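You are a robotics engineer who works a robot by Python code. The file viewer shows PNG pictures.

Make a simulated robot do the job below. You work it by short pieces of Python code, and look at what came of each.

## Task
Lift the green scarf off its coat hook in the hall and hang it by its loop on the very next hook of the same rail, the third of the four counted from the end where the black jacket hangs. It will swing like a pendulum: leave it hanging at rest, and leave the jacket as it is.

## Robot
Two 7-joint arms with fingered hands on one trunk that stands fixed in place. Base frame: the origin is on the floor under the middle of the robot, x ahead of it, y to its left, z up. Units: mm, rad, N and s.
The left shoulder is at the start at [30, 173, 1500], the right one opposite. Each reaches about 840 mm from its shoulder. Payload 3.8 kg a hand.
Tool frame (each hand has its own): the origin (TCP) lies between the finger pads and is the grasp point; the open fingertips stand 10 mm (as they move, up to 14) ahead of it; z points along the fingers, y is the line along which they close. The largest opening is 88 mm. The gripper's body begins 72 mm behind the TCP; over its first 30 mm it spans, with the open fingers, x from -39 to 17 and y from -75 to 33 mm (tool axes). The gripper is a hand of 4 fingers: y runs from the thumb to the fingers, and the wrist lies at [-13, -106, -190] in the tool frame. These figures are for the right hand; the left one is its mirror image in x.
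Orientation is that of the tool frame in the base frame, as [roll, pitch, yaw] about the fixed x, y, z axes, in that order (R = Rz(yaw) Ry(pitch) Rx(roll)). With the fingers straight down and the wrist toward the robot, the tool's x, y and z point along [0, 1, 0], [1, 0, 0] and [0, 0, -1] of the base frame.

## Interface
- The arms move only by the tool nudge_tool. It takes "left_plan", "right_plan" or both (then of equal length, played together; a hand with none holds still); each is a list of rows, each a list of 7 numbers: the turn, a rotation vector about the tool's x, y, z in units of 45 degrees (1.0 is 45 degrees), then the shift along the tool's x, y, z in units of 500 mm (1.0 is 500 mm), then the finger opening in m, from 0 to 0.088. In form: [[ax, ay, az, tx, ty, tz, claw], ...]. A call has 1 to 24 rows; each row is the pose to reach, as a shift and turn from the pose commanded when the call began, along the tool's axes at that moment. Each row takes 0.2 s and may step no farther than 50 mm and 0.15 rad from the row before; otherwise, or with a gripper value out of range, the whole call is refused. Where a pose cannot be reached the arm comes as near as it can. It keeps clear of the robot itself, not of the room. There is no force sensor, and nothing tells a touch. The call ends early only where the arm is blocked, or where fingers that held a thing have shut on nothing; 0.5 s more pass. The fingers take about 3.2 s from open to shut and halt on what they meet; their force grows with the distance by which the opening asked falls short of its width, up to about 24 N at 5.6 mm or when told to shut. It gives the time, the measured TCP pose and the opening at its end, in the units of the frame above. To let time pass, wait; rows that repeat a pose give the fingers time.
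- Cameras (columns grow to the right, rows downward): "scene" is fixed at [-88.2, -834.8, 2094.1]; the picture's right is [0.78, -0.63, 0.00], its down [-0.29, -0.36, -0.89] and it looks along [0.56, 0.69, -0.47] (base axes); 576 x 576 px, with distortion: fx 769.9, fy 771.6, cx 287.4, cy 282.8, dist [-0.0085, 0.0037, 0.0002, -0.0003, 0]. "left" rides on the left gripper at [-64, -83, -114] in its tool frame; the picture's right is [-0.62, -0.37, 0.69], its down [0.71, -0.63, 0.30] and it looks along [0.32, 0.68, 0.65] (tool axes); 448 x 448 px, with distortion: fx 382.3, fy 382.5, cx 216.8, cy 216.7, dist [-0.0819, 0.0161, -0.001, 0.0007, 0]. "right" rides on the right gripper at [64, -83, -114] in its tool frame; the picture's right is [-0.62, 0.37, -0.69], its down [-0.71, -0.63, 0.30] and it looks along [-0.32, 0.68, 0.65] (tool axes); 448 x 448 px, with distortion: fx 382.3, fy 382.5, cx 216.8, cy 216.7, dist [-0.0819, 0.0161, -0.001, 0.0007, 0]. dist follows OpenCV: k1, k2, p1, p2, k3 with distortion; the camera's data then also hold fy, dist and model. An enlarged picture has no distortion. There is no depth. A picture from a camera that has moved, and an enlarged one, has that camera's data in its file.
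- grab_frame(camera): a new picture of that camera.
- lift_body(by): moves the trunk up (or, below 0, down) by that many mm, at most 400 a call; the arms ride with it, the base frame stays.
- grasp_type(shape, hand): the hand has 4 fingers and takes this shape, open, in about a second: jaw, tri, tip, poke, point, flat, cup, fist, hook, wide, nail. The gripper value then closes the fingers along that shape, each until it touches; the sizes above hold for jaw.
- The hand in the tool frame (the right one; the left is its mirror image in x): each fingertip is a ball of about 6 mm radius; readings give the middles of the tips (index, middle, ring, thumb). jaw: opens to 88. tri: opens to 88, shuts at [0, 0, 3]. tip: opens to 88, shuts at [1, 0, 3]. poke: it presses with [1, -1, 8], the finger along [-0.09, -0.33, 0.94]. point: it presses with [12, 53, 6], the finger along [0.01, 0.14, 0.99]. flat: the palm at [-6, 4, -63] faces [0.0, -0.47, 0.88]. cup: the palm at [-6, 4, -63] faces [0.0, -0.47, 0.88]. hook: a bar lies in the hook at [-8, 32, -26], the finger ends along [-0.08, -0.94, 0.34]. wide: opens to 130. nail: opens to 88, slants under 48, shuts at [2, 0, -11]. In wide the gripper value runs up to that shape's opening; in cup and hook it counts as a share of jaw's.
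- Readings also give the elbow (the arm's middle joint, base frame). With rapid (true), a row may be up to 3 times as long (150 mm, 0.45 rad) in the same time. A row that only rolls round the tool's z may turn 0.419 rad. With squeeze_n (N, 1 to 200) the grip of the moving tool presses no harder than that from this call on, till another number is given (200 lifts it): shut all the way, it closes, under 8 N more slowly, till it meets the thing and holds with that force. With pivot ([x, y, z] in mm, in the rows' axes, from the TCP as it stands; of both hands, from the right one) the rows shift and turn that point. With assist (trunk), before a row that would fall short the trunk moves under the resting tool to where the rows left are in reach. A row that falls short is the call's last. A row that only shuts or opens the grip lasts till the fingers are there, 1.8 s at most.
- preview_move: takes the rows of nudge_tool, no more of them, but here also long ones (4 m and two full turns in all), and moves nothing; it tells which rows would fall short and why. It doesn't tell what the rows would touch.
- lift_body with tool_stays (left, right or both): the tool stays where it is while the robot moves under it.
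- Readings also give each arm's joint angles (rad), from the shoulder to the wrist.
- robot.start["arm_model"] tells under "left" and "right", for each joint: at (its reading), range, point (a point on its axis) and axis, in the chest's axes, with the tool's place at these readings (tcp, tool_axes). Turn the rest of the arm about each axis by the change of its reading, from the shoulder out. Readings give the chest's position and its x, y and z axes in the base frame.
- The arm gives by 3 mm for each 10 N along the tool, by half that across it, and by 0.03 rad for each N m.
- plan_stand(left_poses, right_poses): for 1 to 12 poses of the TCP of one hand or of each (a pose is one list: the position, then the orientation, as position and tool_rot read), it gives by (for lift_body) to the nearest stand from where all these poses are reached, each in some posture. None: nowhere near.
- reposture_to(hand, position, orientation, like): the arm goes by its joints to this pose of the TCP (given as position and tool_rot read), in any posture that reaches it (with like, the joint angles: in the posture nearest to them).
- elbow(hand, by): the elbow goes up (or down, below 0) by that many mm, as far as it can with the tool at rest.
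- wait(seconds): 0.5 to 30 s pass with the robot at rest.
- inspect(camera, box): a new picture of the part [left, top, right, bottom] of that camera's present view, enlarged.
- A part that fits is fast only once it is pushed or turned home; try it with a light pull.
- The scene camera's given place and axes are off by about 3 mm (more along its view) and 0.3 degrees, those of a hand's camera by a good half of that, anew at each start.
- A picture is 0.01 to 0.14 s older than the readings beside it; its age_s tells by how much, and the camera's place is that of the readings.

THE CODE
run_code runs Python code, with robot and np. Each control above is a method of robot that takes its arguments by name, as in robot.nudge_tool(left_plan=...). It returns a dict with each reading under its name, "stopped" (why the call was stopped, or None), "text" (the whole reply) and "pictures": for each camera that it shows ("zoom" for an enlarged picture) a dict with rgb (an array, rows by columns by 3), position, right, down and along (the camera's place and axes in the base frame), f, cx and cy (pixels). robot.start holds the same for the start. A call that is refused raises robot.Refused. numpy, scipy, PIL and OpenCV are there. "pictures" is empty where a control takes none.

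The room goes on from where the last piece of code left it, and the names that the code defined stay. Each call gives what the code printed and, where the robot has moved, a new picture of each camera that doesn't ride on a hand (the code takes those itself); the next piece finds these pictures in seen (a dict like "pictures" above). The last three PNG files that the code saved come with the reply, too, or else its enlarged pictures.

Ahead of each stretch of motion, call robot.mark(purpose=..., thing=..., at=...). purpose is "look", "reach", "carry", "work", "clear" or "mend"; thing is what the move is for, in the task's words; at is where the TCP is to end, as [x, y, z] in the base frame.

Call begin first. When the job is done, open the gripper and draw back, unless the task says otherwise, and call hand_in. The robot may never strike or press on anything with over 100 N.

Request:
begin()

```text
The code runs in /workdir/runs/start0.
time: 0.0
left_position: [399.7, 157.6, 1723.6]
left_tool_rot: [-3.141, -0.001, 1.571]
left_width: 87.7
left_shape: jaw
left_fingertips: [[-5.0, 49.2, 2.1], [9.0, 49.3, 3.3], [22.6, 50.1, 0.0], [-0.1, -50.0, 1.3]]
left_joint angles: [-0.258, -0.086, 0.225, 1.56, -0.569, 1.232, 0.442]
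left_elbow: [33.6, 274.3, 1807.3]
right_position: [392.0, -174.7, 1798.7]
right_tool_rot: [-3.14, 0.0, 1.571]
right_width: 87.4
right_shape: jaw
right_fingertips: [[5.4, 49.0, 2.3], [-9.2, 50.1, 3.2], [-21.9, 50.3, -0.1], [-0.1, -49.6, 1.4]]
right_joint angles: [-0.164, -0.003, 0.377, 1.201, -0.576, 1.496, 0.333]
right_elbow: [54.9, -267.2, 1808.1]
trunk travel left (down, up): [-507.0, 83.0]
chest position: [0.6, -0.4, 1499.1]
chest axes: [[1.0, 0.0002, -0.0002], [-0.0002, 1.0, 0.0], [0.0002, 0.0, 1.0]]
at 0 s; pictures: scene
```

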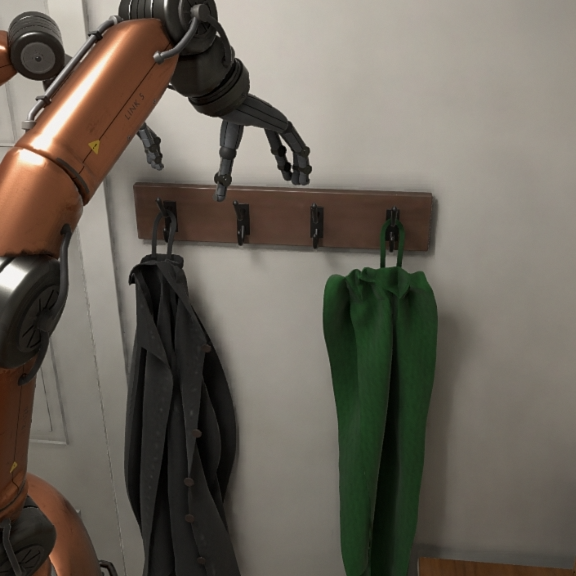

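```python
from PIL import Image
import json
def save(p,name,scale=1):
    im=Image.fromarray(np.asarray(p['rgb']).astype(np.uint8))
    if scale!=1: im=im.resize((int(im.width*scale),int(im.height*scale)),Image.LANCZOS)
    im.save(name)
print(robot.start.keys())
print(robot.start['arm_model'])
s0=robot.start['pictures']['scene']
print({k:v for k,v in s0.items() if k!='rgb'})
z=robot.inspect(camera='scene',box=[290,175,450,335]); print(z['text']); z1=z['pictures']['zoom']; save(z1,'z1.png')
print({k:v for k,v in z1.items() if k!='rgb'}, z1['rgb'].shape)
l0=robot.grab_frame(camera='left')['pictures']['left']; save(l0,'l0.png',2)
r0=robot.grab_frame(camera='right')['pictures']['right']; save(r0,'r0.png',2)
print({k:v for k,v in l0.items() if k!='rgb'})
print({k:v for k,v in r0.items() if k!='rgb'})
```

```text
dict_keys(['stopped', 'text', 'time', 'left_position', 'left_tool_rot', 'left_width', 'left_shape', 'left_fingertips', 'left_joint angles', 'left_elbow', 'right_position', 'right_tool_rot', 'right_width', 'right_shape', 'right_fingertips', 'right_joint angles', 'right_elbow', 'trunk travel left (down, up)', 'chest position', 'chest axes', 'pictures', 'arm_model'])
{'left': {'at': [-0.25901, -0.08517, 0.22462, 1.5598, -0.56863, 1.23168, 0.44227], 'range': [[-2.25147, 2.25147], [-1.46608, 2.05949], [-2.56563, 2.56563], [0.03491, 2.56563], [-2.86234, 2.86234], [-2.00713, 2.00713], [-3.00197, 3.00197]], 'point': [[29.8, 119.2, -148.3], [29.7, 173.4, 0.3], [21.8, 208.5, 90.1], [34.5, 275.7, 308.0], [115.1, 250.3, 364.5], [293.4, 168.6, 414.5], [335.5, 168.6, 358.6]], 'axis': [[-0.0002, 0.3429, 0.9394], [0.2562, 0.908, -0.3314], [0.0823, -0.3621, -0.9285], [0.4643, 0.8383, -0.2858], [-0.8809, 0.4036, -0.2474], [0.3417, 0.9038, 0.2577], [-0.6019, -0.0001, 0.7986]], 'slides':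 [False, False, False, False, False, False, False], 'tcp': [399.3, 156.0, 224.7], 'tool_axes': [[-0.0001, 1.0, 0.0], [1.0, 0.0001, 0.0001], [0.0001, 0.0, -1.0]]}, 'right': {'at': [-0.16424, -0.00314, 0.37699, 1.20061, -0.57648, 1.4954, 0.33301], 'range': [[-2.25147, 2.25147], [-1.46608, 2.05949], [-2.56563, 2.56563], [0.03491, 2.56563], [-2.86234, 2.86234], [-2.00713, 2.00713], [-3.00197, 3.00197]], 'point': [[29.8, -119.2, -148.3], [29.7, -173.4, 0.3], [29.4, -206.7, 91.1], [59.1, -267.0, 309.4], [124.0, -253.5, 386.5], [285.5, -187.6, 489.1], [327.6, -187.5, 433.2]], 'axis': [[0.0002, 0.3429, -0.9394], [-0.1636, 0.9267, 0.3383], [-0.0032, -0.3434, 0.9392], [-0.5152, 0.8055, 0.2928], [0.7978, 0.326, 0.5072], [-0.2613, 0.9451, -0.1964], [0.6019, 0.0005, -0.7986]], 'slides': [False, False, False, False, False, False, False], 'tcp': [391.4, -174.9, 299.3], 'tool_axes': [[-0.0003, 1.0, 0.0004], [1.0, 0.0003, 0.0], [0.0, 0.0004, -1.0]]}}
{'position': array([ -88.2, -834.8, 2094.1]), 'right': array([ 0.7776, -0.6288,  0.    ]), 'down': array([-0.2925, -0.3617, -0.8852]), 'along': array([ 0.5567,  0.6883, -0.4651]), 'f': 769.9, 'cx': 287.4, 'cy': 282.8, 'fy': 771.6, 'dist': array([-0.0085,  0.0037,  0.0002, -0.0003,  0.    ]), 'model': 'radial', 'age_s': 0.085}
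3.60 times; it has an f, cx and cy of its own
{'position': array([ -88.2, -834.8, 2094.1]), 'right': array([ 0.7776, -0.6288,  0.    ]), 'down': array([-0.2925, -0.3617, -0.8852]), 'along': array([ 0.5567,  0.6883, -0.4651]), 'f': 2769.7, 'cx': -9.5, 'cy': 387.7, 'age_s': 0.085} (576, 576, 3)
{'position': array([ 315.4,   91.3, 1838.2]), 'right': array([-0.3673, -0.6199, -0.6935]), 'down': array([-0.6307,  0.7139, -0.3041]), 'along': array([ 0.6836,  0.3257, -0.6531]), 'f': 382.3, 'cx': 216.8, 'cy': 216.7, 'fy': 382.5, 'dist': array([-0.0819,  0.0161, -0.001 ,  0.0007,  0.    ]), 'model': 'radial', 'age_s': 0.028}
{'position': array([ 310.2, -109.4, 1912.2]), 'right': array([ 0.368 , -0.6199,  0.6931]), 'down': array([-0.6297, -0.7145, -0.3047]), 'along': array([ 0.6842, -0.3244, -0.6532]), 'f': 382.3, 'cx': 216.8, 'cy': 216.7, 'fy': 382.5, 'dist': array([-0.0819,  0.0161, -0.001 ,  0.0007,  0.    ]), 'model': 'radial', 'age_s': 0.016}
at 0 s; pictures: z1.png, l0.png, r0.png
```

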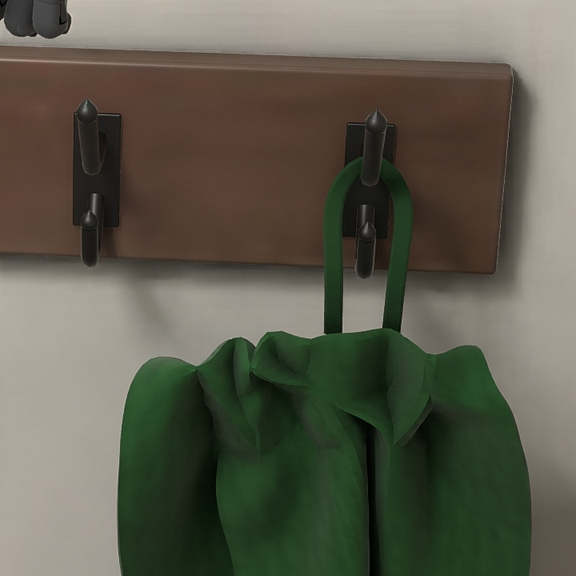

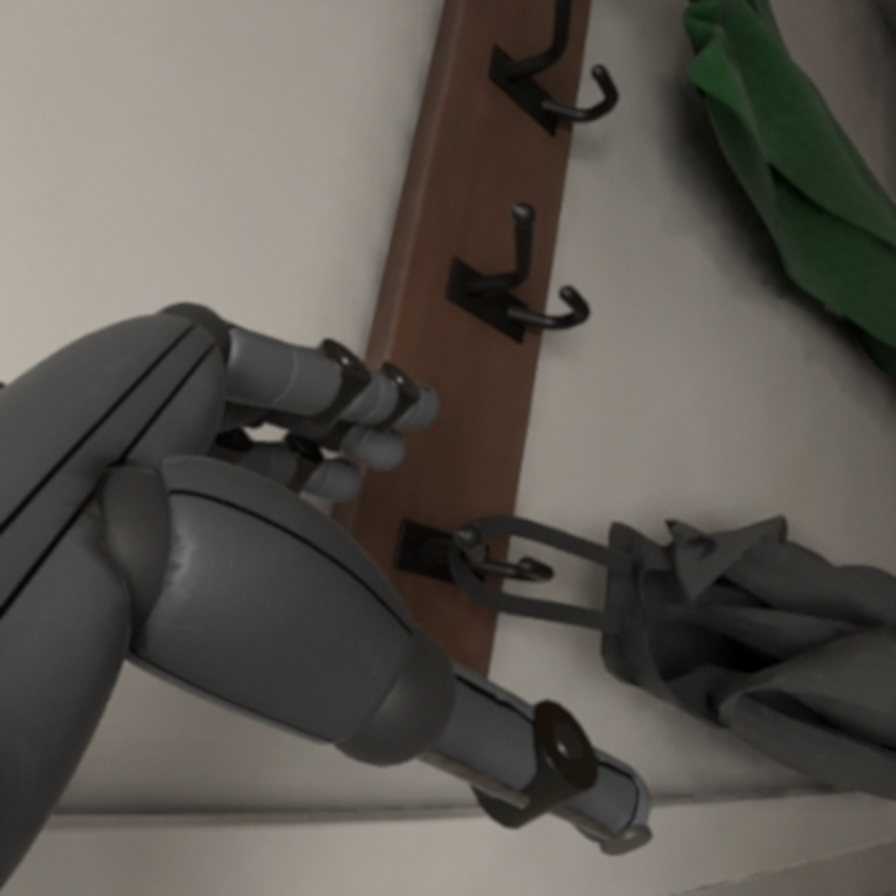

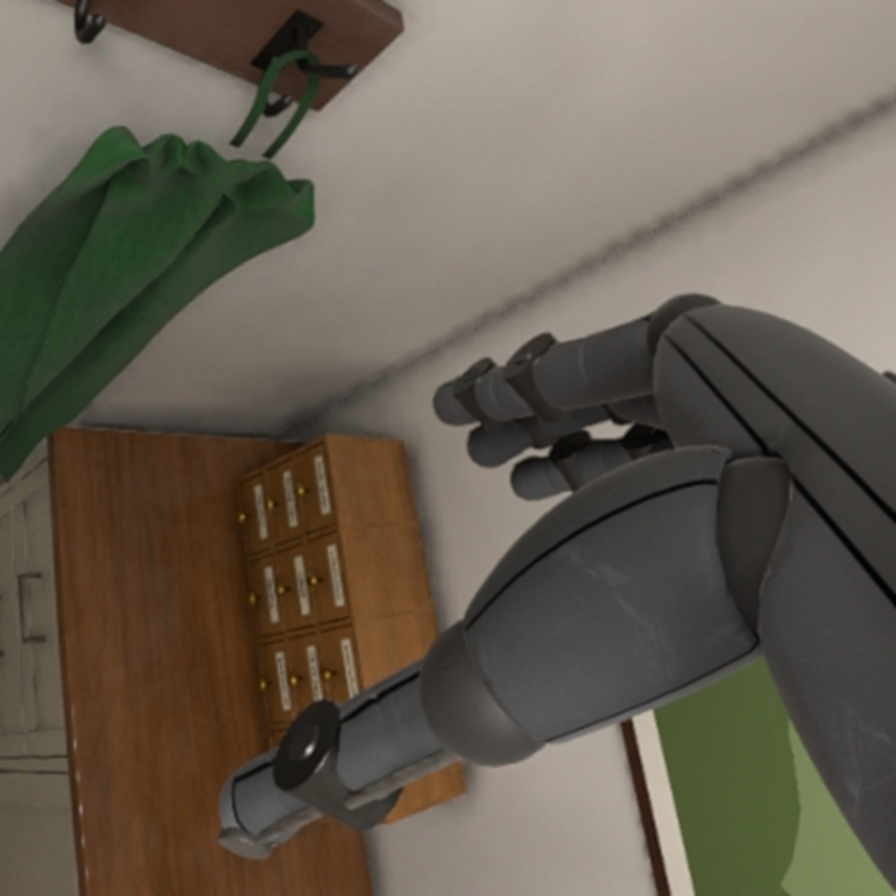

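```python
def zoom(cam,box,name,scale=1):
    z=robot.inspect(camera=cam,box=box); p=z['pictures']['zoom']; save(p,name,scale); print(name,z['text'],p['rgb'].shape); return p
zr=zoom('right',[85,0,205,120],'zr.png',2)
zl=zoom('left',[195,0,375,180],'zl.png',2)
zs=zoom('scene',[345,195,441,291],'zs.png',1.5)
```

```text
zr.png 3.53 times; it has an f, cx and cy of its own (448, 448, 3)
zl.png 2.38 times; it has an f, cx and cy of its own (448, 448, 3)
zs.png 5.99 times; it has an f, cx and cy of its own (576, 576, 3)
at 0 s; pictures: zr.png, zl.png, zs.png
```

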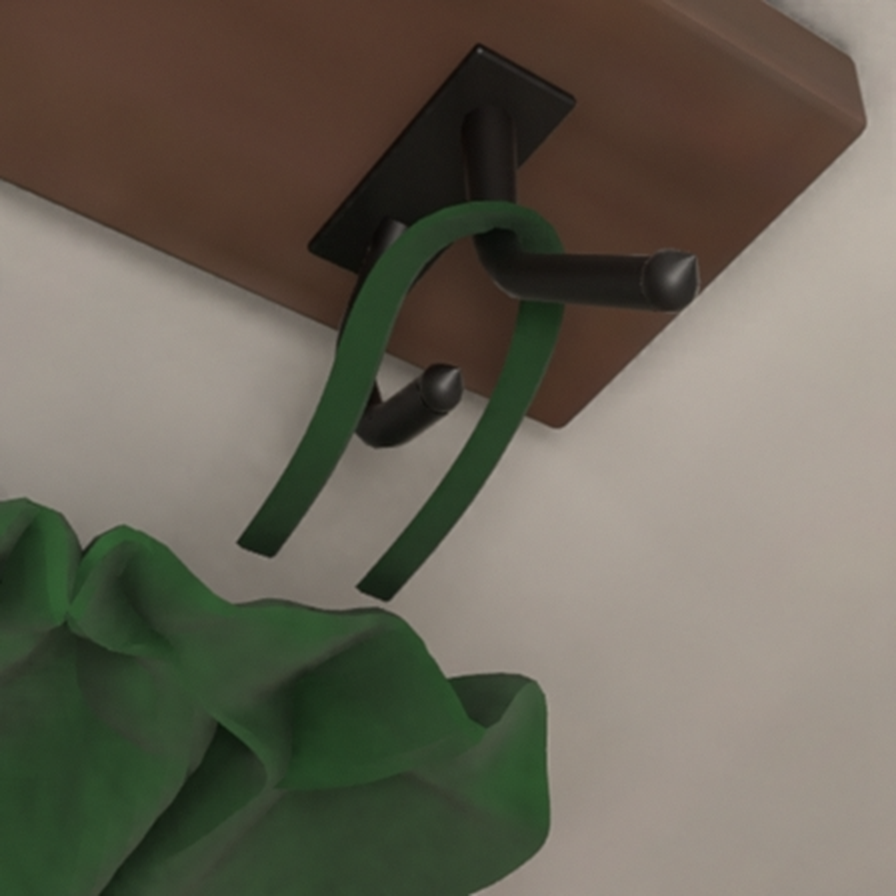

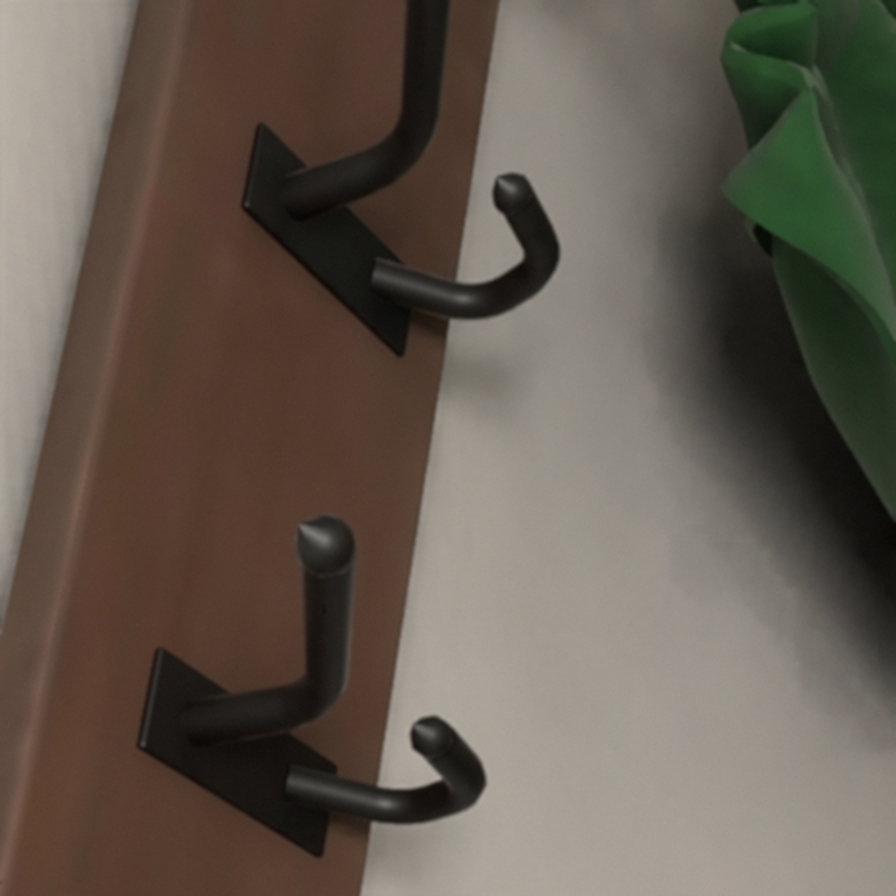

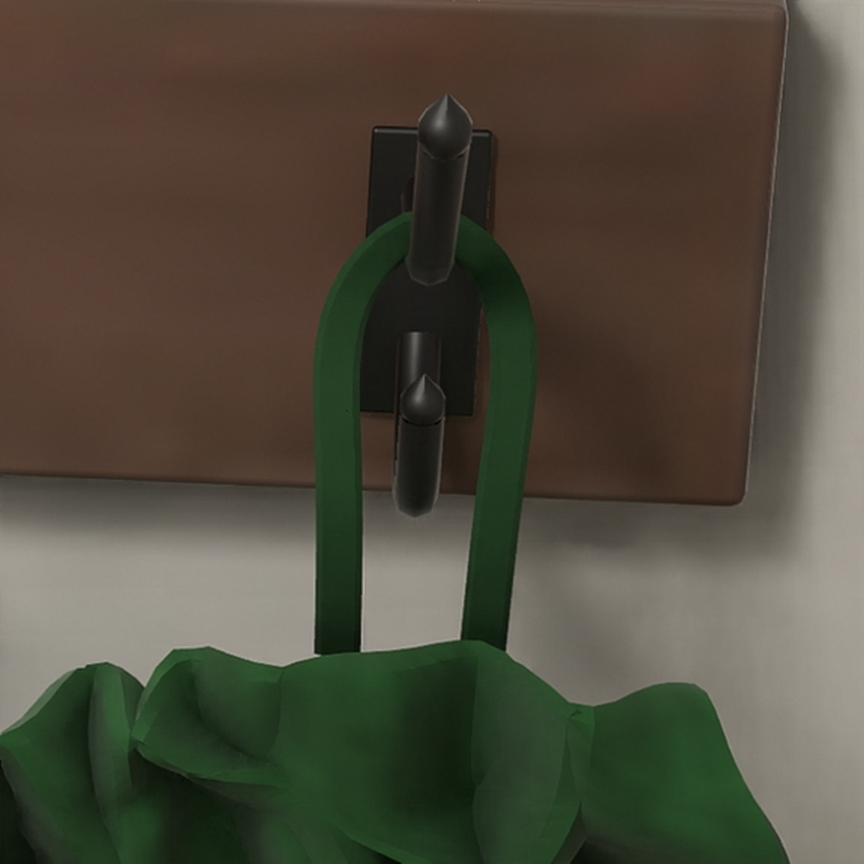

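```python
import cv2
np.set_printoptions(precision=3,suppress=True)
def ray(p,u,v,scale=1):
    u=(u+0.5)/scale-0.5; v=(v+0.5)/scale-0.5
    if 'dist' in p and p['dist'] is not None:
        K=np.array([[p['f'],0,p['cx']],[0,p.get('fy',p['f']),p['cy']],[0,0,1]])
        x,y=cv2.undistortPoints(np.array([[[u,v]]],float),K,np.array(p['dist'],float))[0,0]
    else:
        x=(u-p['cx'])/p['f']; y=(v-p['cy'])/p.get('fy',p['f'])
    d=np.array(p['right'])*x+np.array(p['down'])*y+np.array(p['along'])
    return np.array(p['position'],float), d/np.linalg.norm(d)
def tri(*rays):
    A=np.zeros((3,3));b=np.zeros(3)
    for o,d in rays:
        M=np.eye(3)-np.outer(d,d);A+=M;b+=M@o
    X=np.linalg.solve(A,b)
    return X,[round(float(np.linalg.norm(np.cross(X-o,d))),1) for o,d in rays]
def proj(p,X,scale=1):
    X=np.atleast_2d(X)-np.array(p['position'])
    c=np.stack([X@np.array(p['right']),X@np.array(p['down']),X@np.array(p['along'])],1)
    K=np.array([[p['f'],0,p['cx']],[0,p.get('fy',p['f']),p['cy']],[0,0,1]])
    d=np.array(p['dist'],float) if p.get('dist') is not None else np.zeros(5)
    uv=cv2.projectPoints(c,np.zeros(3),np.zeros(3),K,d)[0][:,0]
    return (uv+0.5)*scale-0.5
pts={
'up_ball':((445,130),(670,281)),
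'up_tip':((447,94),(696,256)),
'low_ball':((423,402),(440,388)),
'plate_TL':((373,127),(479,45)),
'plate_TR':((493,130),(576,100)),
'plate_BL':((358,411),(308,247)),
'rail_BR':((743,505),(560,429)),
'rail_TR':((785,18),(866,125)),
'loopL_end':((337,655),(257,550)),
'up_bend':((431,265),(512,272)),
'loop_top':((435,222),(500,212)),
}
P={}
for k,(a,b) in pts.items():
    X,e=tri(ray(zs,*a,1.5),ray(zr,*b,2)); P[k]=X; print(k,X,e)
zs3=zoom('scene',[220,185,340,305],'zs3.png',1.5)
zs1=zoom('scene',[115,180,235,300],'zs1.png',1.5)
zl1=zoom('left',[185,215,335,365],'zl1.png',2)
```

```text
up_ball [ 750.583  -67.383 1636.759] [3.2, 3.2]
up_tip [ 750.331  -67.528 1643.791] [3.4, 3.4]
low_ball [ 768.07   -50.317 1572.498] [2.2, 2.2]
plate_TL [ 791.285  -12.196 1609.343] [3.3, 3.3]
plate_TR [ 806.34   -28.082 1609.82 ] [3.1, 3.1]
plate_BL [ 792.377  -11.948 1550.388] [2.6, 2.6]
rail_BR [ 843.949  -64.02  1534.692] [2.7, 2.7]
rail_TR [ 843.22   -63.892 1635.008] [4.3, 4.3]
loopL_end [ 751.713  -48.492 1525.134] [2.0, 2.0]
up_bend [ 774.022  -44.765 1596.79 ] [2.9, 2.9]
loop_top [ 783.802  -35.118 1598.051] [1.4, 1.4]
zs3.png 4.80 times; it has an f, cx and cy of its own (576, 576, 3)
zs1.png 4.80 times; it has an f, cx and cy of its own (576, 576, 3)
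zl1.png 2.93 times; it has an f, cx and cy of its own (448, 448, 3)
at 0 s; pictures: zs3.png, zs1.png, zl1.png
```

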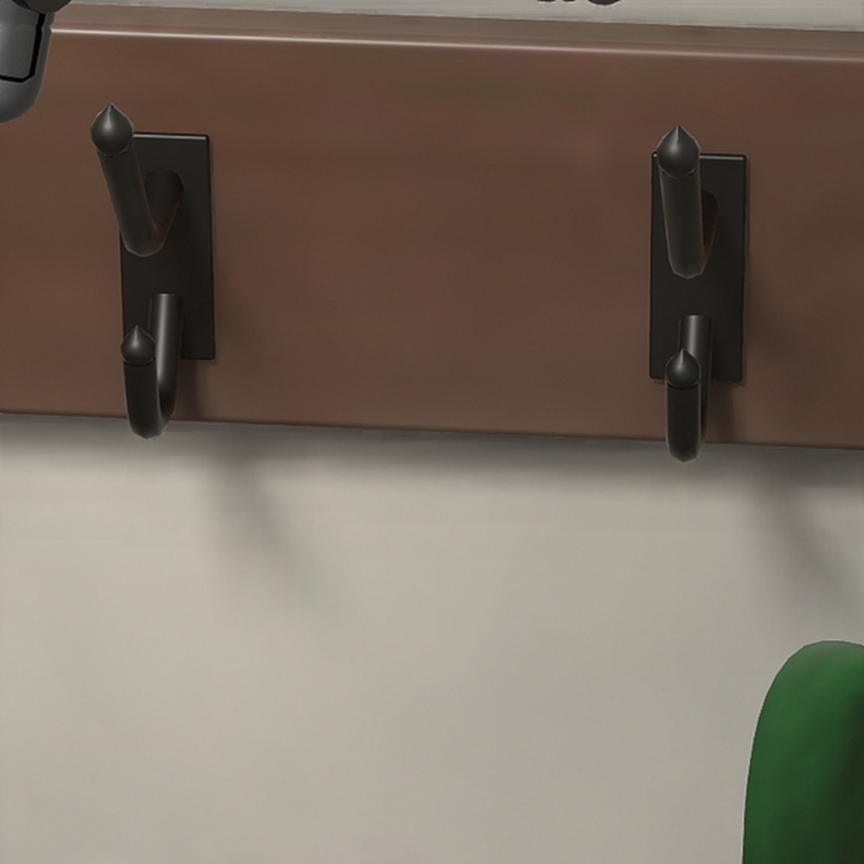

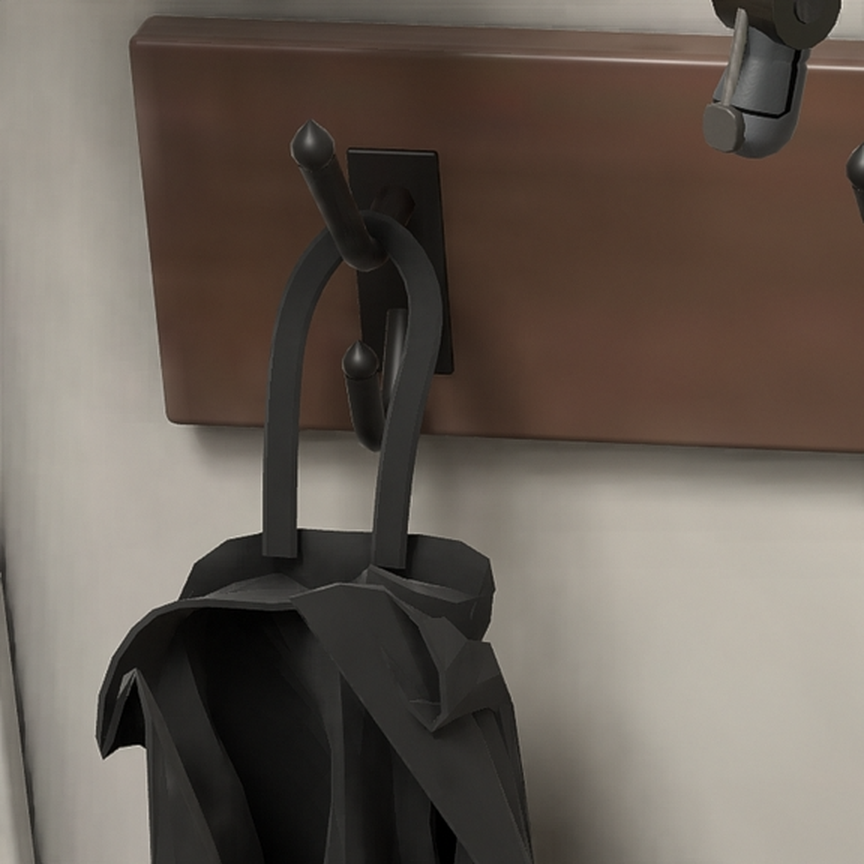

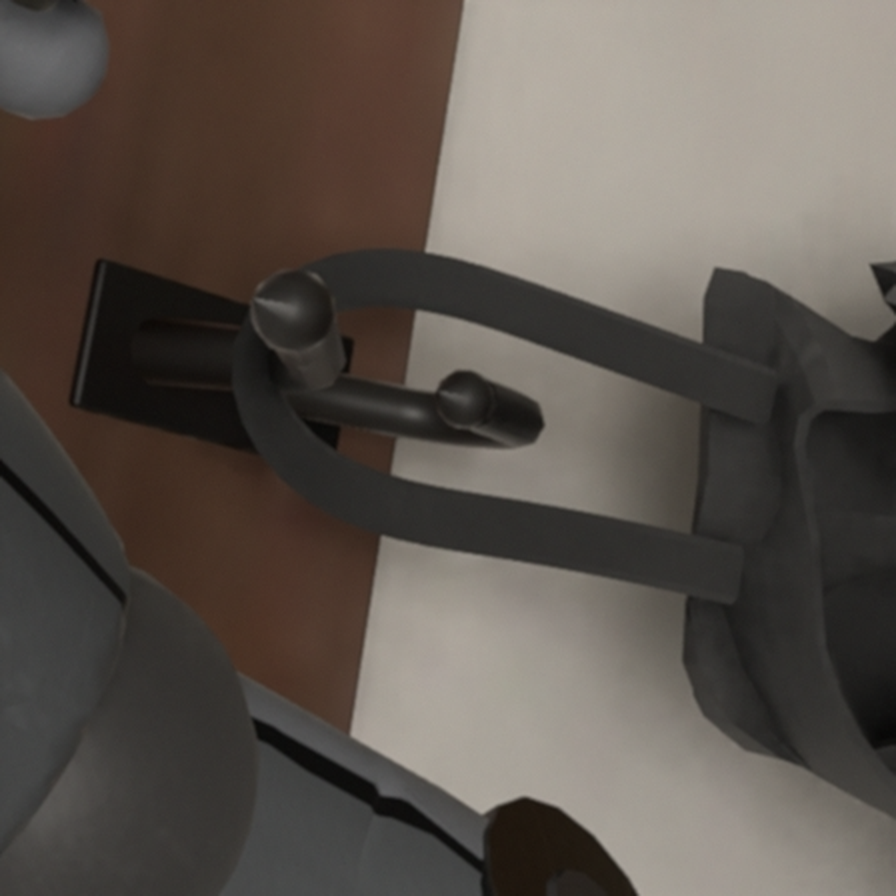

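```python
from scipy.optimize import least_squares
from scipy.spatial.transform import Rotation as Ro
zr3=zoom('right',[10,0,90,80],'zr3.png',2)
# observations: (cam id, picture, scale, hook idx, feature, uv)
obs=[]
def add(c,p,s,h,d):
    for k,uv in d.items(): obs.append((c,p,s,h,k,uv))
add('s',zs,1.5,4,dict(ub=(445,130),ut=(447,94),lb=(423,402),TL=(373,127),TR=(493,130),BL=(358,411),BR=(473,416)))
add('r',zr,2,4,dict(ub=(670,281),ut=(696,256),lb=(440,388),TL=(479,45),TR=(576,100),BL=(308,247)))
add('s',zs3,1.5,3,dict(ub=(678,155),ut=(679,125),lb=(683,371),TL=(652,153),TR=(747,155),BL=(650,378),BR=(742,382)))
add('s',zs3,1.5,2,dict(ub=(112,132),ut=(110,103),lb=(138,348),TR=(209,135),BR=(214,359)))
add('s',zs1,1.5,1,dict(ub=(313,147),ut=(311,119),lb=(360,361),TL=(347,149),TR=(439,151),BR=(453,374)))
add('l',zl,2,3,dict(lb=(512,192),TL=(244,206),TR=(260,124),BL=(402,355)))
add('l',zl,2,2,dict(ub=(326,544),ut=(298,526),lb=(431,736),TL=(139,746),TR=(159,648),BL=(322,856)))
add('l',zl1,2,1,dict(ub=(293,310),ut=(254,299),lb=(465,399),TL=(73,405),TR=(100,260)))
for k,(a,b) in {'ub2':((112,132),(326,544)),'lb2':((138,348),(431,736)),'lb3':((683,371),(512,192)),'TL3':((652,153),(244,206)),'TR3':((747,155),(260,124))}.items():
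    print(k,*tri(ray(zs3,*a,1.5),ray(zl,*b,2)))
print('ub1',*tri(ray(zs1,313,147,1.5),ray(zl1,293,310,2)))
def corr(p,c):
    q=dict(p); M=np.stack([p['right'],p['down'],p['along']],1)
    M2=M@Ro.from_rotvec(c[3:]).as_matrix()
    q['position']=np.array(p['position'])+M@c[:3]; q['right'],q['down'],q['along']=M2.T
    return q
def model(x):
    O=x[0:3]; th=x[3]; sp=x[4]
    n=np.array([-np.cos(th),-np.sin(th),0]); a=np.array([np.sin(th),-np.cos(th),0]); up=np.array([0,0,1.])
    w,h=x[5],x[6]
    F=dict(TL=(-w,0,h),TR=(w,0,h),BL=(-w,0,-h),BR=(w,0,-h),ub=(0,x[7],x[8]),ut=(0,x[9],x[10]),lb=(0,x[11],x[12]))
    return O,a,n,up,sp,F
def res(x):
    O,a,n,up,sp,F=model(x); C=dict(s=x[13:19],l=x[19:25],r=x[25:31]); r=[]
    for c,p,s,h,k,uv in obs:
        f=F[k]; X=O+a*(f[0]+(h-4)*sp)+n*f[1]+up*f[2]
        e=(proj(corr(p,C[c]),X,s)[0]-uv)/(p['f']*s)*np.linalg.norm(X-p['position'])
        r+=list(e/0.4)
    r+=list(C['s']/np.array([3,3,5,.005,.005,.005]))
    for c in 'lr': r+=list(C[c]/np.array([1.7,1.7,2.5,.004,.004,.004]))
    return np.array(r)
x0=np.r_[799,-20,1580,np.pi/4,130,11,30,68,57,68,64,43,-8,np.zeros(18)]
sol=least_squares(res,x0,x_scale='jac'); x=sol.x
cov=np.linalg.inv(sol.jac.T@sol.jac)
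print(x[:13],np.degrees(x[3])); print(np.sqrt(np.diag(cov))[:13]); print(x[13:].reshape(3,6)); print(sol.cost,len(sol.fun),np.abs(sol.fun).max())
```

```text
zr3.png 5.09 times; it has an f, cx and cy of its own (448, 448, 3)
ub2 [ 567.323  105.473 1637.808] [1.8, 1.8]
lb2 [ 584.071  122.65  1574.11 ] [0.9, 0.9]
lb3 [ 670.526   30.306 1577.476] [2.1, 2.1]
TL3 [ 692.876   67.958 1613.955] [2.9, 2.9]
TR3 [ 708.325   52.532 1614.16 ] [2.7, 2.7]
ub1 [ 481.81   203.002 1631.903] [0.7, 0.7]
[ 775.467  -25.975 1597.237    0.784  124.459   10.623   28.16    63.543
   53.406   63.338   60.007   40.687   -8.092] 44.90871230274343
[3.295 1.807 2.548 0.003 0.641 0.102 0.186 0.622 0.491 0.627 0.518 0.404
 0.266]
[[-1.454 -1.533 -1.404  0.007 -0.007  0.001]
 [-0.56  -0.407  0.64  -0.001 -0.001  0.002]
 [-0.37   0.874  0.901 -0.002 -0.    -0.001]]
10.341023367916435 110 1.4398821407014444
at 0 s; pictures: zr3.png
```

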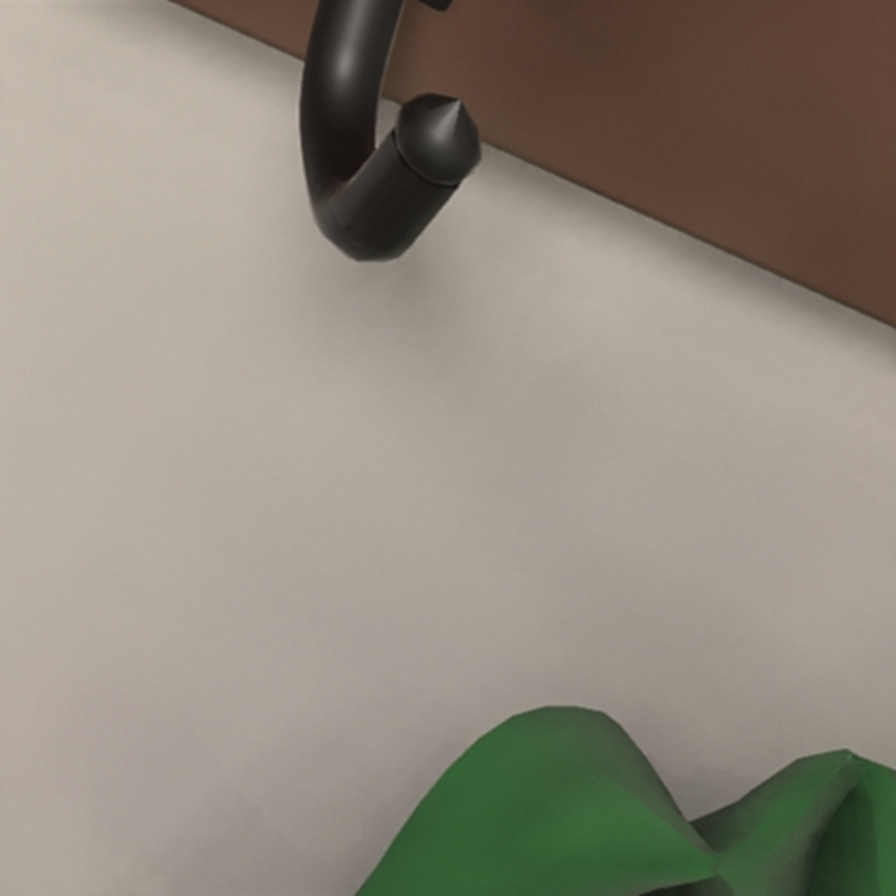

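```python
add('r',zr3,2,3,dict(lb=(439,140)))
sol=least_squares(res,x,x_scale='jac'); x=sol.x
cov=np.linalg.inv(sol.jac.T@sol.jac)
print(x[:13],np.degrees(x[3])); print(np.sqrt(np.diag(cov))[:13]); print(x[13:].reshape(3,6)); print(sol.cost,len(sol.fun),np.abs(sol.fun).max())
O,a,n,up,sp,F=model(x); C=dict(s=x[13:19],l=x[19:25],r=x[25:31])
B=np.stack([a,n,up],1)
def loc(X): return (np.array(X)-O)@B
def wor(l): return O+np.array(l)@B.T
cs=lambda p:corr(p,C['s']); cr=lambda p:corr(p,C['r']); cl=lambda p:corr(p,C['l'])
for k,(u,v) in pts.items():
    X,e=tri(ray(cs(zs),*u,1.5),ray(cr(zr),*v,2)); print(k,loc(X),e)
def onplane(r,axis,val):
    o,d=r; ol=loc(o); dl=d@B; t=(val-ol[axis])/dl[axis]; return ol+t*dl
print('hook3 profile'); 
for uv in [(290,195),(340,183),(385,165),(410,145),(421,110),(426,50),(380,275),(430,295),(470,302),(510,290),(540,258),(512,192)]:
    print(uv,onplane(ray(cl(zl),*uv,2),0,-sp))
print('loop end mid',onplane(ray(cr(zr),315,572,2),0,0))
print('loop top',onplane(ray(cr(zr),500,212,2),0,0))
for k,(u,v) in {'c1':((580,712),(272,790)),'c2':((135,740),(70,610)),'c3':((690,685),(535,680)),'c4':((195,650),(122,527)),'c5':((100,665),(22,499)),'c6':((480,642),(385,608))}.items():
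    X,e=tri(ray(cs(zs),*u,1.5),ray(cr(zr),*v,2)); print(k,loc(X),e)
za=zoom('right',[0,20,220,240],'za.png',2)
zb=zoom('left',[268,0,448,180],'zb.png',2)
zc=zoom('scene',[310,250,450,390],'zc.png',1.5)
```

```text
[ 775.758  -25.855 1596.965    0.784  124.477   10.629   28.171   63.567
   53.427   63.363   60.033   40.724   -8.095] 44.932046535634484
[3.099 1.783 2.471 0.002 0.637 0.101 0.183 0.607 0.483 0.614 0.509 0.392
 0.263]
[[-1.165 -1.504 -1.337  0.007 -0.007  0.001]
 [-0.451 -0.496  0.87  -0.001 -0.001  0.001]
 [-0.434  0.829  0.365 -0.002 -0.001  0.   ]]
10.506334537182095 112 1.418489563241957
up_ball [ 0.065 63.387 53.485] [0.0, 0.0]
up_tip [ 0.034 63.575 60.248] [0.1, 0.1]
low_ball [-0.132 40.842 -8.013] [0.3, 0.3]
plate_TL [-10.742   0.358  28.47 ] [0.0, 0.0]
plate_TR [10.766 -0.117 28.313] [0.3, 0.3]
plate_BL [-10.365  -0.199 -28.197] [0.1, 0.1]
rail_BR [ 61.531  -2.579 -45.288] [0.2, 0.2]
rail_TR [61.64  -3.354 51.256] [0.3, 0.3]
loopL_end [-12.708  50.992 -53.657] [0.1, 0.1]
up_bend [ 0.152 33.042 15.517] [0.0, 0.0]
loop_top [ 0.103 20.208 17.033] [1.6, 1.6]
hook3 profile
(290, 195) [-124.477    1.15    16.791]
(340, 183) [-124.477   12.287   13.634]
(385, 165) [-124.477   23.215   12.477]
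(410, 145) [-124.477   30.689   14.034]
(421, 110) [-124.477   37.837   20.229]
(426, 50) [-124.477   47.142   31.648]
(380, 275) [-124.477    2.703  -13.309]
(430, 295) [-124.477    8.381  -24.574]
(470, 302) [-124.477   14.673  -31.226]
(510, 290) [-124.477   24.35   -32.628]
(540, 258) [-124.477   35.241  -27.549]
(512, 192) [-124.477   40.75    -8.008]
loop end mid [  0.     50.924 -53.664]
loop top [ 0.    19.846 15.032]
c1 [ 16.764  75.737 -67.744] [20.3, 20.3]
c2 [-48.142  71.815 -62.241] [0.2, 0.2]
c3 [ 49.992  58.298 -52.855] [0.1, 0.1]
c4 [-39.374  55.799 -53.161] [1.7, 1.7]
c5 [-56.224  53.74  -57.815] [1.4, 1.4]
c6 [ 11.727  57.989 -47.4  ] [1.0, 1.0]
za.png 1.94 times; it has an f, cx and cy of its own (448, 448, 3)
zb.png 2.33 times; it has an f, cx and cy of its own (448, 448, 3)
zc.png 4.11 times; it has an f, cx and cy of its own (576, 576, 3)
at 0 s; pictures: za.png, zb.png, zc.png
```

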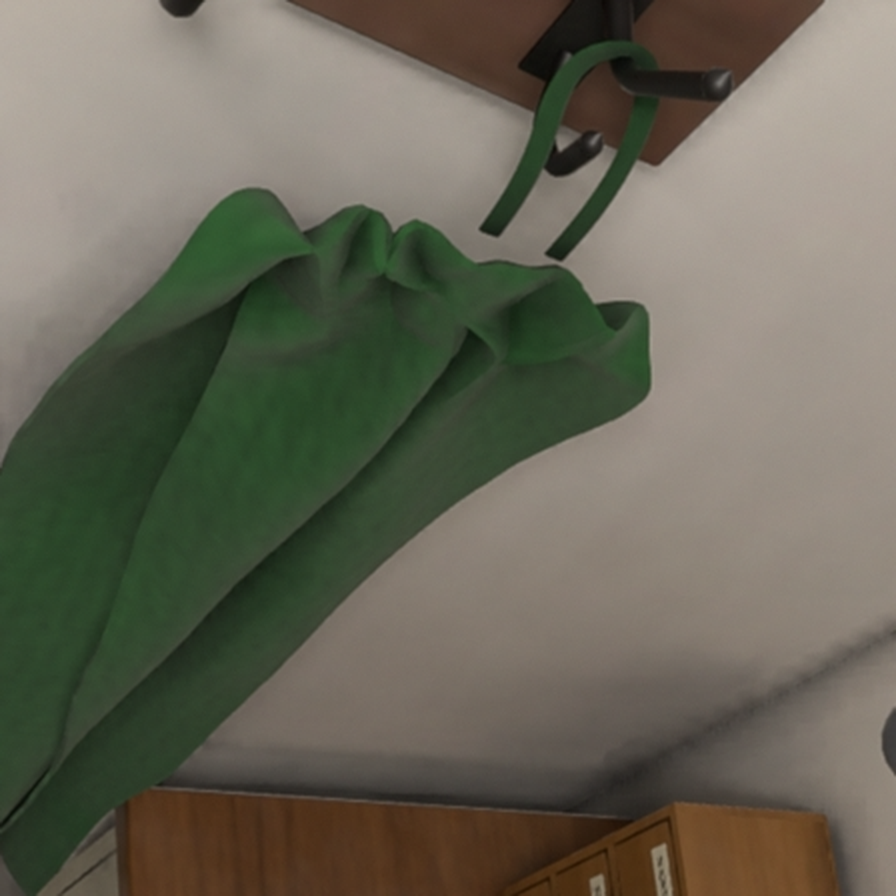

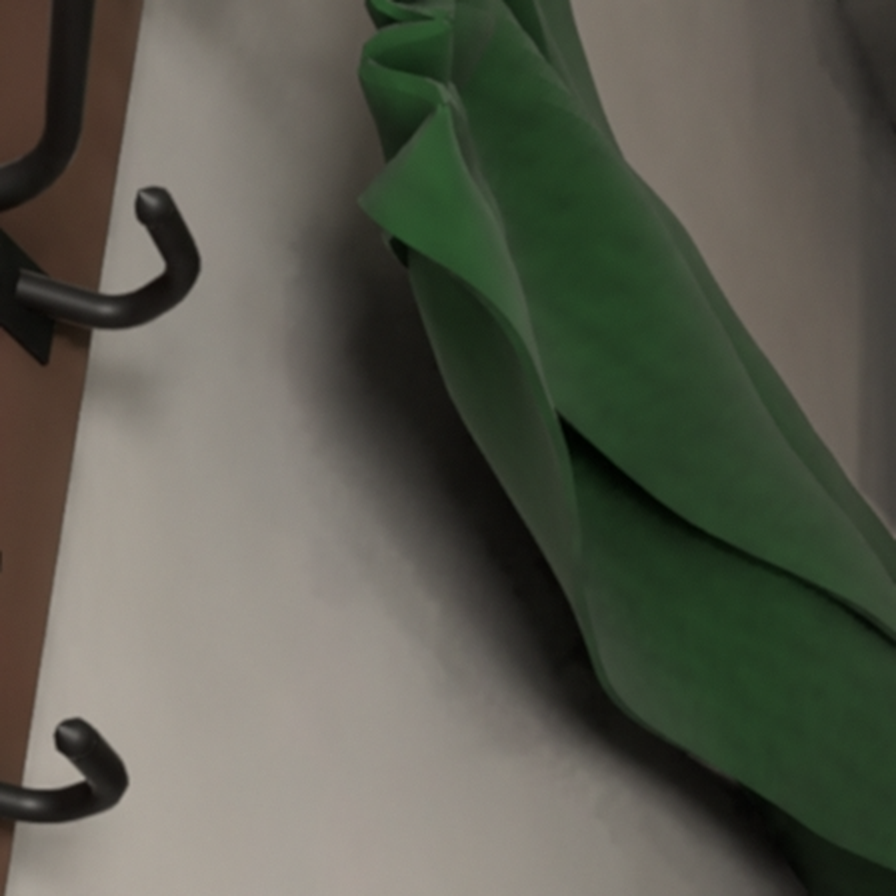

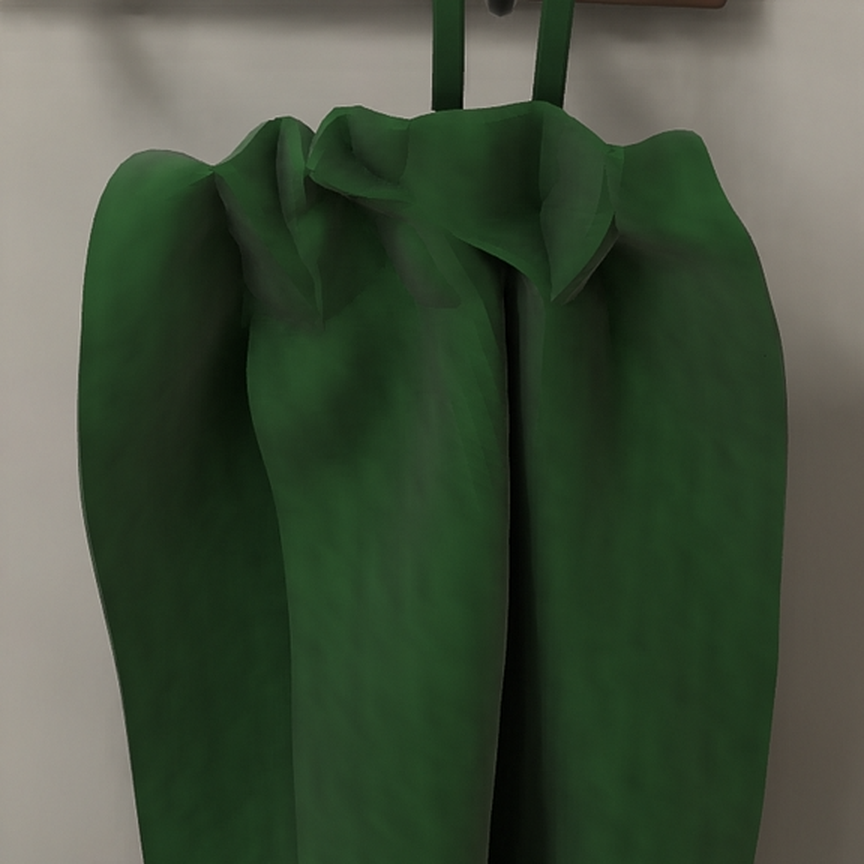

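```python
def dens(c,N=60):
    c=np.array(c,float); t=np.linspace(0,len(c)-1,N*(len(c)-1)); return np.stack([np.interp(t,np.arange(len(c)),c[:,i]) for i in (0,1)],1)
def curve(p1,s1,c1,p2,s2,c2):
    d2=[ray(p2,*q,s2) for q in dens(c2)]
    out=[]
    for q in c1:
        r1=ray(p1,*q,s1)
        e=[abs((r[0]-r1[0])@np.cross(r[1],r1[1]))/np.linalg.norm(np.cross(r[1],r1[1])) for r in d2]
        i=int(np.argmin(e)); X,ee=tri(r1,d2[i]); print(q,loc(X),ee); out.append(loc(X))
    return np.array(out)
print('main fold'); curve(cs(zc),1.5,[(505,290),(509,400),(510,500),(503,680),(490,860)],cr(za),2,[(468,330),(450,370),(400,440),(340,500),(240,580),(170,650),(70,750),(0,830)])
curve(cs(s0),1,[(385,440),(378,490),(373,540),(371,570)],cr(za),2,[(468,330),(450,370),(400,440),(340,500),(240,580),(170,650),(70,750),(0,830)])
print('left fold'); curve(cs(zc),1.5,[(248,370),(265,460),(283,560),(292,700),(298,860)],cr(za),2,[(245,290),(228,345),(195,420),(160,480),(135,550),(105,640),(70,715),(50,770)])
print('loop left strap centre'); curve(cs(zs),1.5,[(380,250),(352,295),(339,350),(337,420),(338,500),(338,580),(337,650)],cr(zr),2,[(500,212),(460,220),(425,238),(395,270),(372,320),(355,375),(330,435),(295,495),(257,550)])
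print('loop right strap centre'); curve(cs(zs),1.5,[(502,295),(514,350),(512,420),(502,500),(492,580),(485,640)],cr(zr),2,[(520,220),(542,250),(542,310),(527,370),(500,425),(460,490),(415,550),(374,594)])
print('jacket loop'); 
print(loc(tri(ray(cs(zs1),280,556,1.5),ray(cl(zl1),740,574,2))[0]),loc(tri(ray(cs(zs1),389,567,1.5),ray(cl(zl1),774,398,2))[0]),onplane(ray(cl(zl1),250,355,2),0,-3*sp))
print('rail back top', loc(tri(ray(cs(zs),783,2,1.5),ray(cr(zr),853,57,2))[0]), onplane(ray(cr(zr),853,57,2),0,61.6))
for uv in [(315,370),(360,370),(490,370),(537,370),(315,650),(360,650),(462,640),(508,645)]:
    print(uv,onplane(ray(cs(zs),*uv,1.5),1,30 if uv[1]<400 else 51))
zd=zoom('scene',[270,356,490,576],'zd.png',1.5)
ze=zoom('right',[105,15,180,90],'ze.png',2)
```

```text
main fold
(505, 290) [   5.202   56.86  -103.226] [0.0, 0.0]
(509, 400) [   7.999   63.202 -133.151] [0.1, 0.1]
(510, 500) [   9.98    66.172 -162.444] [0.1, 0.1]
(503, 680) [  11.39    66.034 -220.321] [0.0, 0.0]
(490, 860) [  11.347   61.324 -283.983] [0.1, 0.1]
(385, 440) [   9.714   60.86  -395.264] [0.1, 0.1]
(378, 490) [   2.648   70.276 -505.869] [0.2, 0.2]
(373, 540) [  -0.978   80.336 -623.095] [0.2, 0.2]
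(371, 570) [   6.776   67.635 -711.187] [8.5, 8.5]
left fold
(248, 370) [ -62.533   44.743 -138.471] [0.0, 0.0]
(265, 460) [ -56.81    45.56  -166.098] [0.1, 0.1]
(283, 560) [ -50.703   43.558 -199.279] [0.1, 0.1]
(292, 700) [ -46.538   46.819 -243.548] [0.1, 0.1]
(298, 860) [ -42.637   55.924 -291.73 ] [0.0, 0.0]
loop left strap centre
(380, 250) [-8.822 25.943 15.065] [0.0, 0.0]
(352, 295) [-13.371  27.844   6.921] [0.0, 0.0]
(339, 350) [-15.192  32.339  -1.931] [0.0, 0.0]
(337, 420) [-14.981  39.848 -12.334] [0.0, 0.0]
(338, 500) [-14.117  46.208 -25.18 ] [0.0, 0.0]
(338, 580) [-13.346  49.346 -39.55 ] [0.0, 0.0]
(337, 650) [-12.857  51.165 -52.711] [0.0, 0.0]
loop right strap centre
(502, 295) [13.307 27.045  7.751] [0.0, 0.0]
(514, 350) [15.883 32.128 -0.657] [0.0, 0.0]
(512, 420) [ 16.116  38.541 -11.475] [0.0, 0.0]
(502, 500) [ 15.062  44.742 -24.422] [0.0, 0.0]
(492, 580) [ 14.042  49.    -38.405] [0.0, 0.0]
(485, 640) [ 13.471  50.463 -49.719] [0.0, 0.0]
jacket loop
[-389.713   62.903  -47.833] [-363.874   64.506  -48.7  ] [-373.431   22.266   17.201]
rail back top [ 62.863 -20.625  49.074] [ 61.6   -18.915  51.883]
(315, 370) [-19.245  30.     -7.091]
(360, 370) [-11.199  30.     -6.724]
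(490, 370) [11.975 30.    -5.666]
(537, 370) [20.327 30.    -5.285]
(315, 650) [-16.783  51.    -52.974]
(360, 650) [ -8.724  51.    -52.562]
(462, 640) [  9.372  51.    -49.63 ]
(508, 645) [ 17.624  51.    -50.212]
zd.png 2.61 times; it has an f, cx and cy of its own (576, 576, 3)
ze.png 5.63 times; it has an f, cx and cy of its own (448, 448, 3)
at 0 s; pictures: zd.png, ze.png
```

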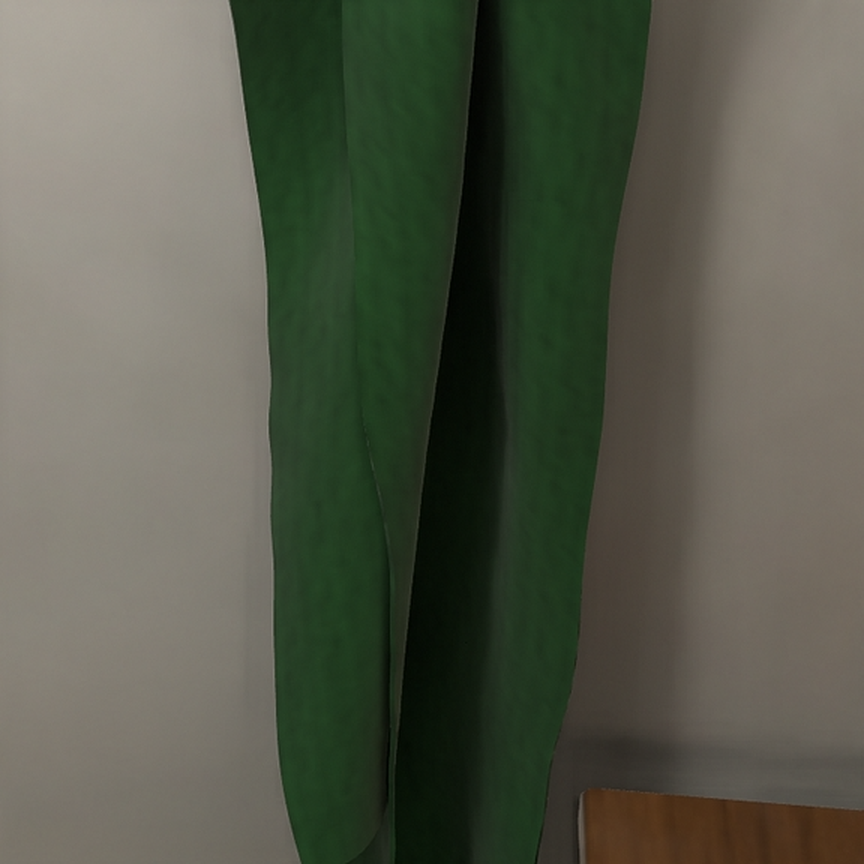

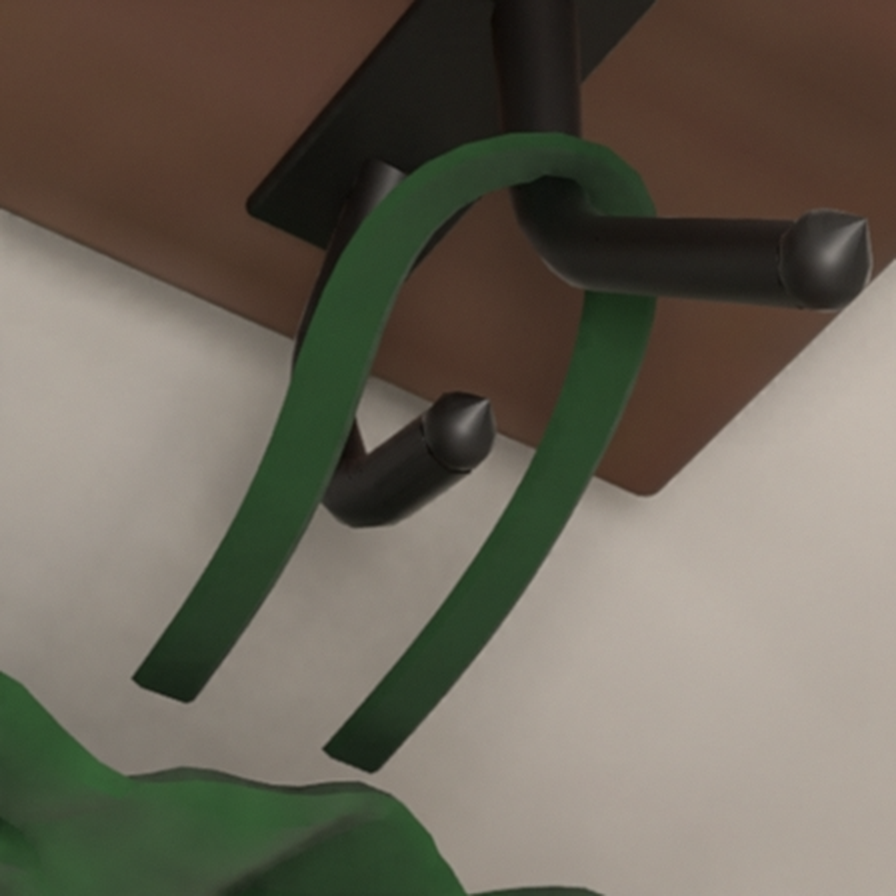

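```python
def Rm(rpy): return Ro.from_euler('xyz',rpy).as_matrix()
cmdP=np.array(robot.start['right_position'],float); cmdR=Rm(robot.start['right_tool_rot'])
def mkrows(poses):
    rows=[]
    for Pw,Rw,g in poses:
        rv=Ro.from_matrix(cmdR.T@Rw).as_rotvec()/(np.pi/4); t=cmdR.T@(Pw-cmdP)/500
        rows.append([float(v) for v in (*rv,*t,g)])
    return rows
def show(r):
    Pm=np.array(r['right_position']); Rr=Rm(r['right_tool_rot'])
    print('t',r['time'],'stopped',r['stopped'],'loc',loc(Pm),'cmd',loc(cmdP),'rot err',Ro.from_matrix(cmdR.T@Rr).as_rotvec(),'w',r['right_width'])
    print('tips',r['right_fingertips'],'q',r['right_joint angles'],'elbow',r['right_elbow'],'chest',r['chest position'],'left',r['left_position'])
def go(poses,**kw):
    global cmdP,cmdR,last
    r=robot.nudge_tool(right_plan=mkrows(poses),**kw)
    cmdP=np.array(poses[-1][0]); cmdR=np.array(poses[-1][1]); last=r; show(r)
    if r['stopped']: print(r['text'])
    return r
def ease(N): 
    t=np.arange(1,N+1)/N; return 0.5-0.5*np.cos(np.pi*t)
def mj(N):
    t=np.arange(1,N+1)/N; return 10*t**3-15*t**4+6*t**5
pit=np.radians(22)
zt=-n*np.cos(pit)-up*np.sin(pit); yt=a; xt=np.cross(yt,zt); Rg=np.stack([xt,yt,zt],1)
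G=wor([0,36,-15.5]); Pre=G-zt*65
rv=Ro.from_matrix(cmdR.T@Rg).as_rotvec(); print(np.linalg.norm(rv),G,Pre,loc(cmdP),loc(Pre))
ctrl=Pre-zt*110
poses=[((1-s)**2*cmdP+2*s*(1-s)*ctrl+s*s*Pre, cmdR@Ro.from_rotvec(rv*s).as_matrix(), 0.088+(0.066-0.088)*s) for s in ease(17)]
print(robot.preview_move(right_plan=mkrows(poses))['text'])
ex=poses+[(G,Rg,.066),(G+n*60+up*60,Rg,.03),(G+n*70+up*60-a*sp,Rg,.03),(G-a*sp,Rg,.03),(G-a*sp-zt*150,Rg,.066)]
print(robot.preview_move(right_plan=mkrows(ex))['text'])
for uv in [(360,205),(410,270),(450,390),(560,580),(610,700)]:
    print(uv,onplane(ray(cl(zb),*uv,2),0,-100))
```

```text
1.3978344628283743 [ 750.272  -51.281 1581.465] [ 707.606  -93.845 1605.814] [-165.662  376.804  201.735] [-0.    96.267  8.849]
every row is in reach
right fingertips at the last pose, as now bent (base frame): [[745.0, -126.0, 1610.0], [742.0, -130.0, 1597.0], [737.0, -135.0, 1585.0], [673.0, -58.0, 1606.0]]
every row is in reach
right fingertips at the last pose, as now bent (base frame): [[601.0, -94.0, 1642.0], [599.0, -97.0, 1629.0], [593.0, -103.0, 1617.0], [529.0, -25.0, 1638.0]]
(360, 205) [-100.      61.354  -54.436]
(410, 270) [-100.      61.342  -78.951]
(450, 390) [-100.      50.689 -123.428]
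(560, 580) [-100.      40.542 -218.388]
(610, 700) [-100.      27.183 -292.529]
at 0 s; pictures: scene
```

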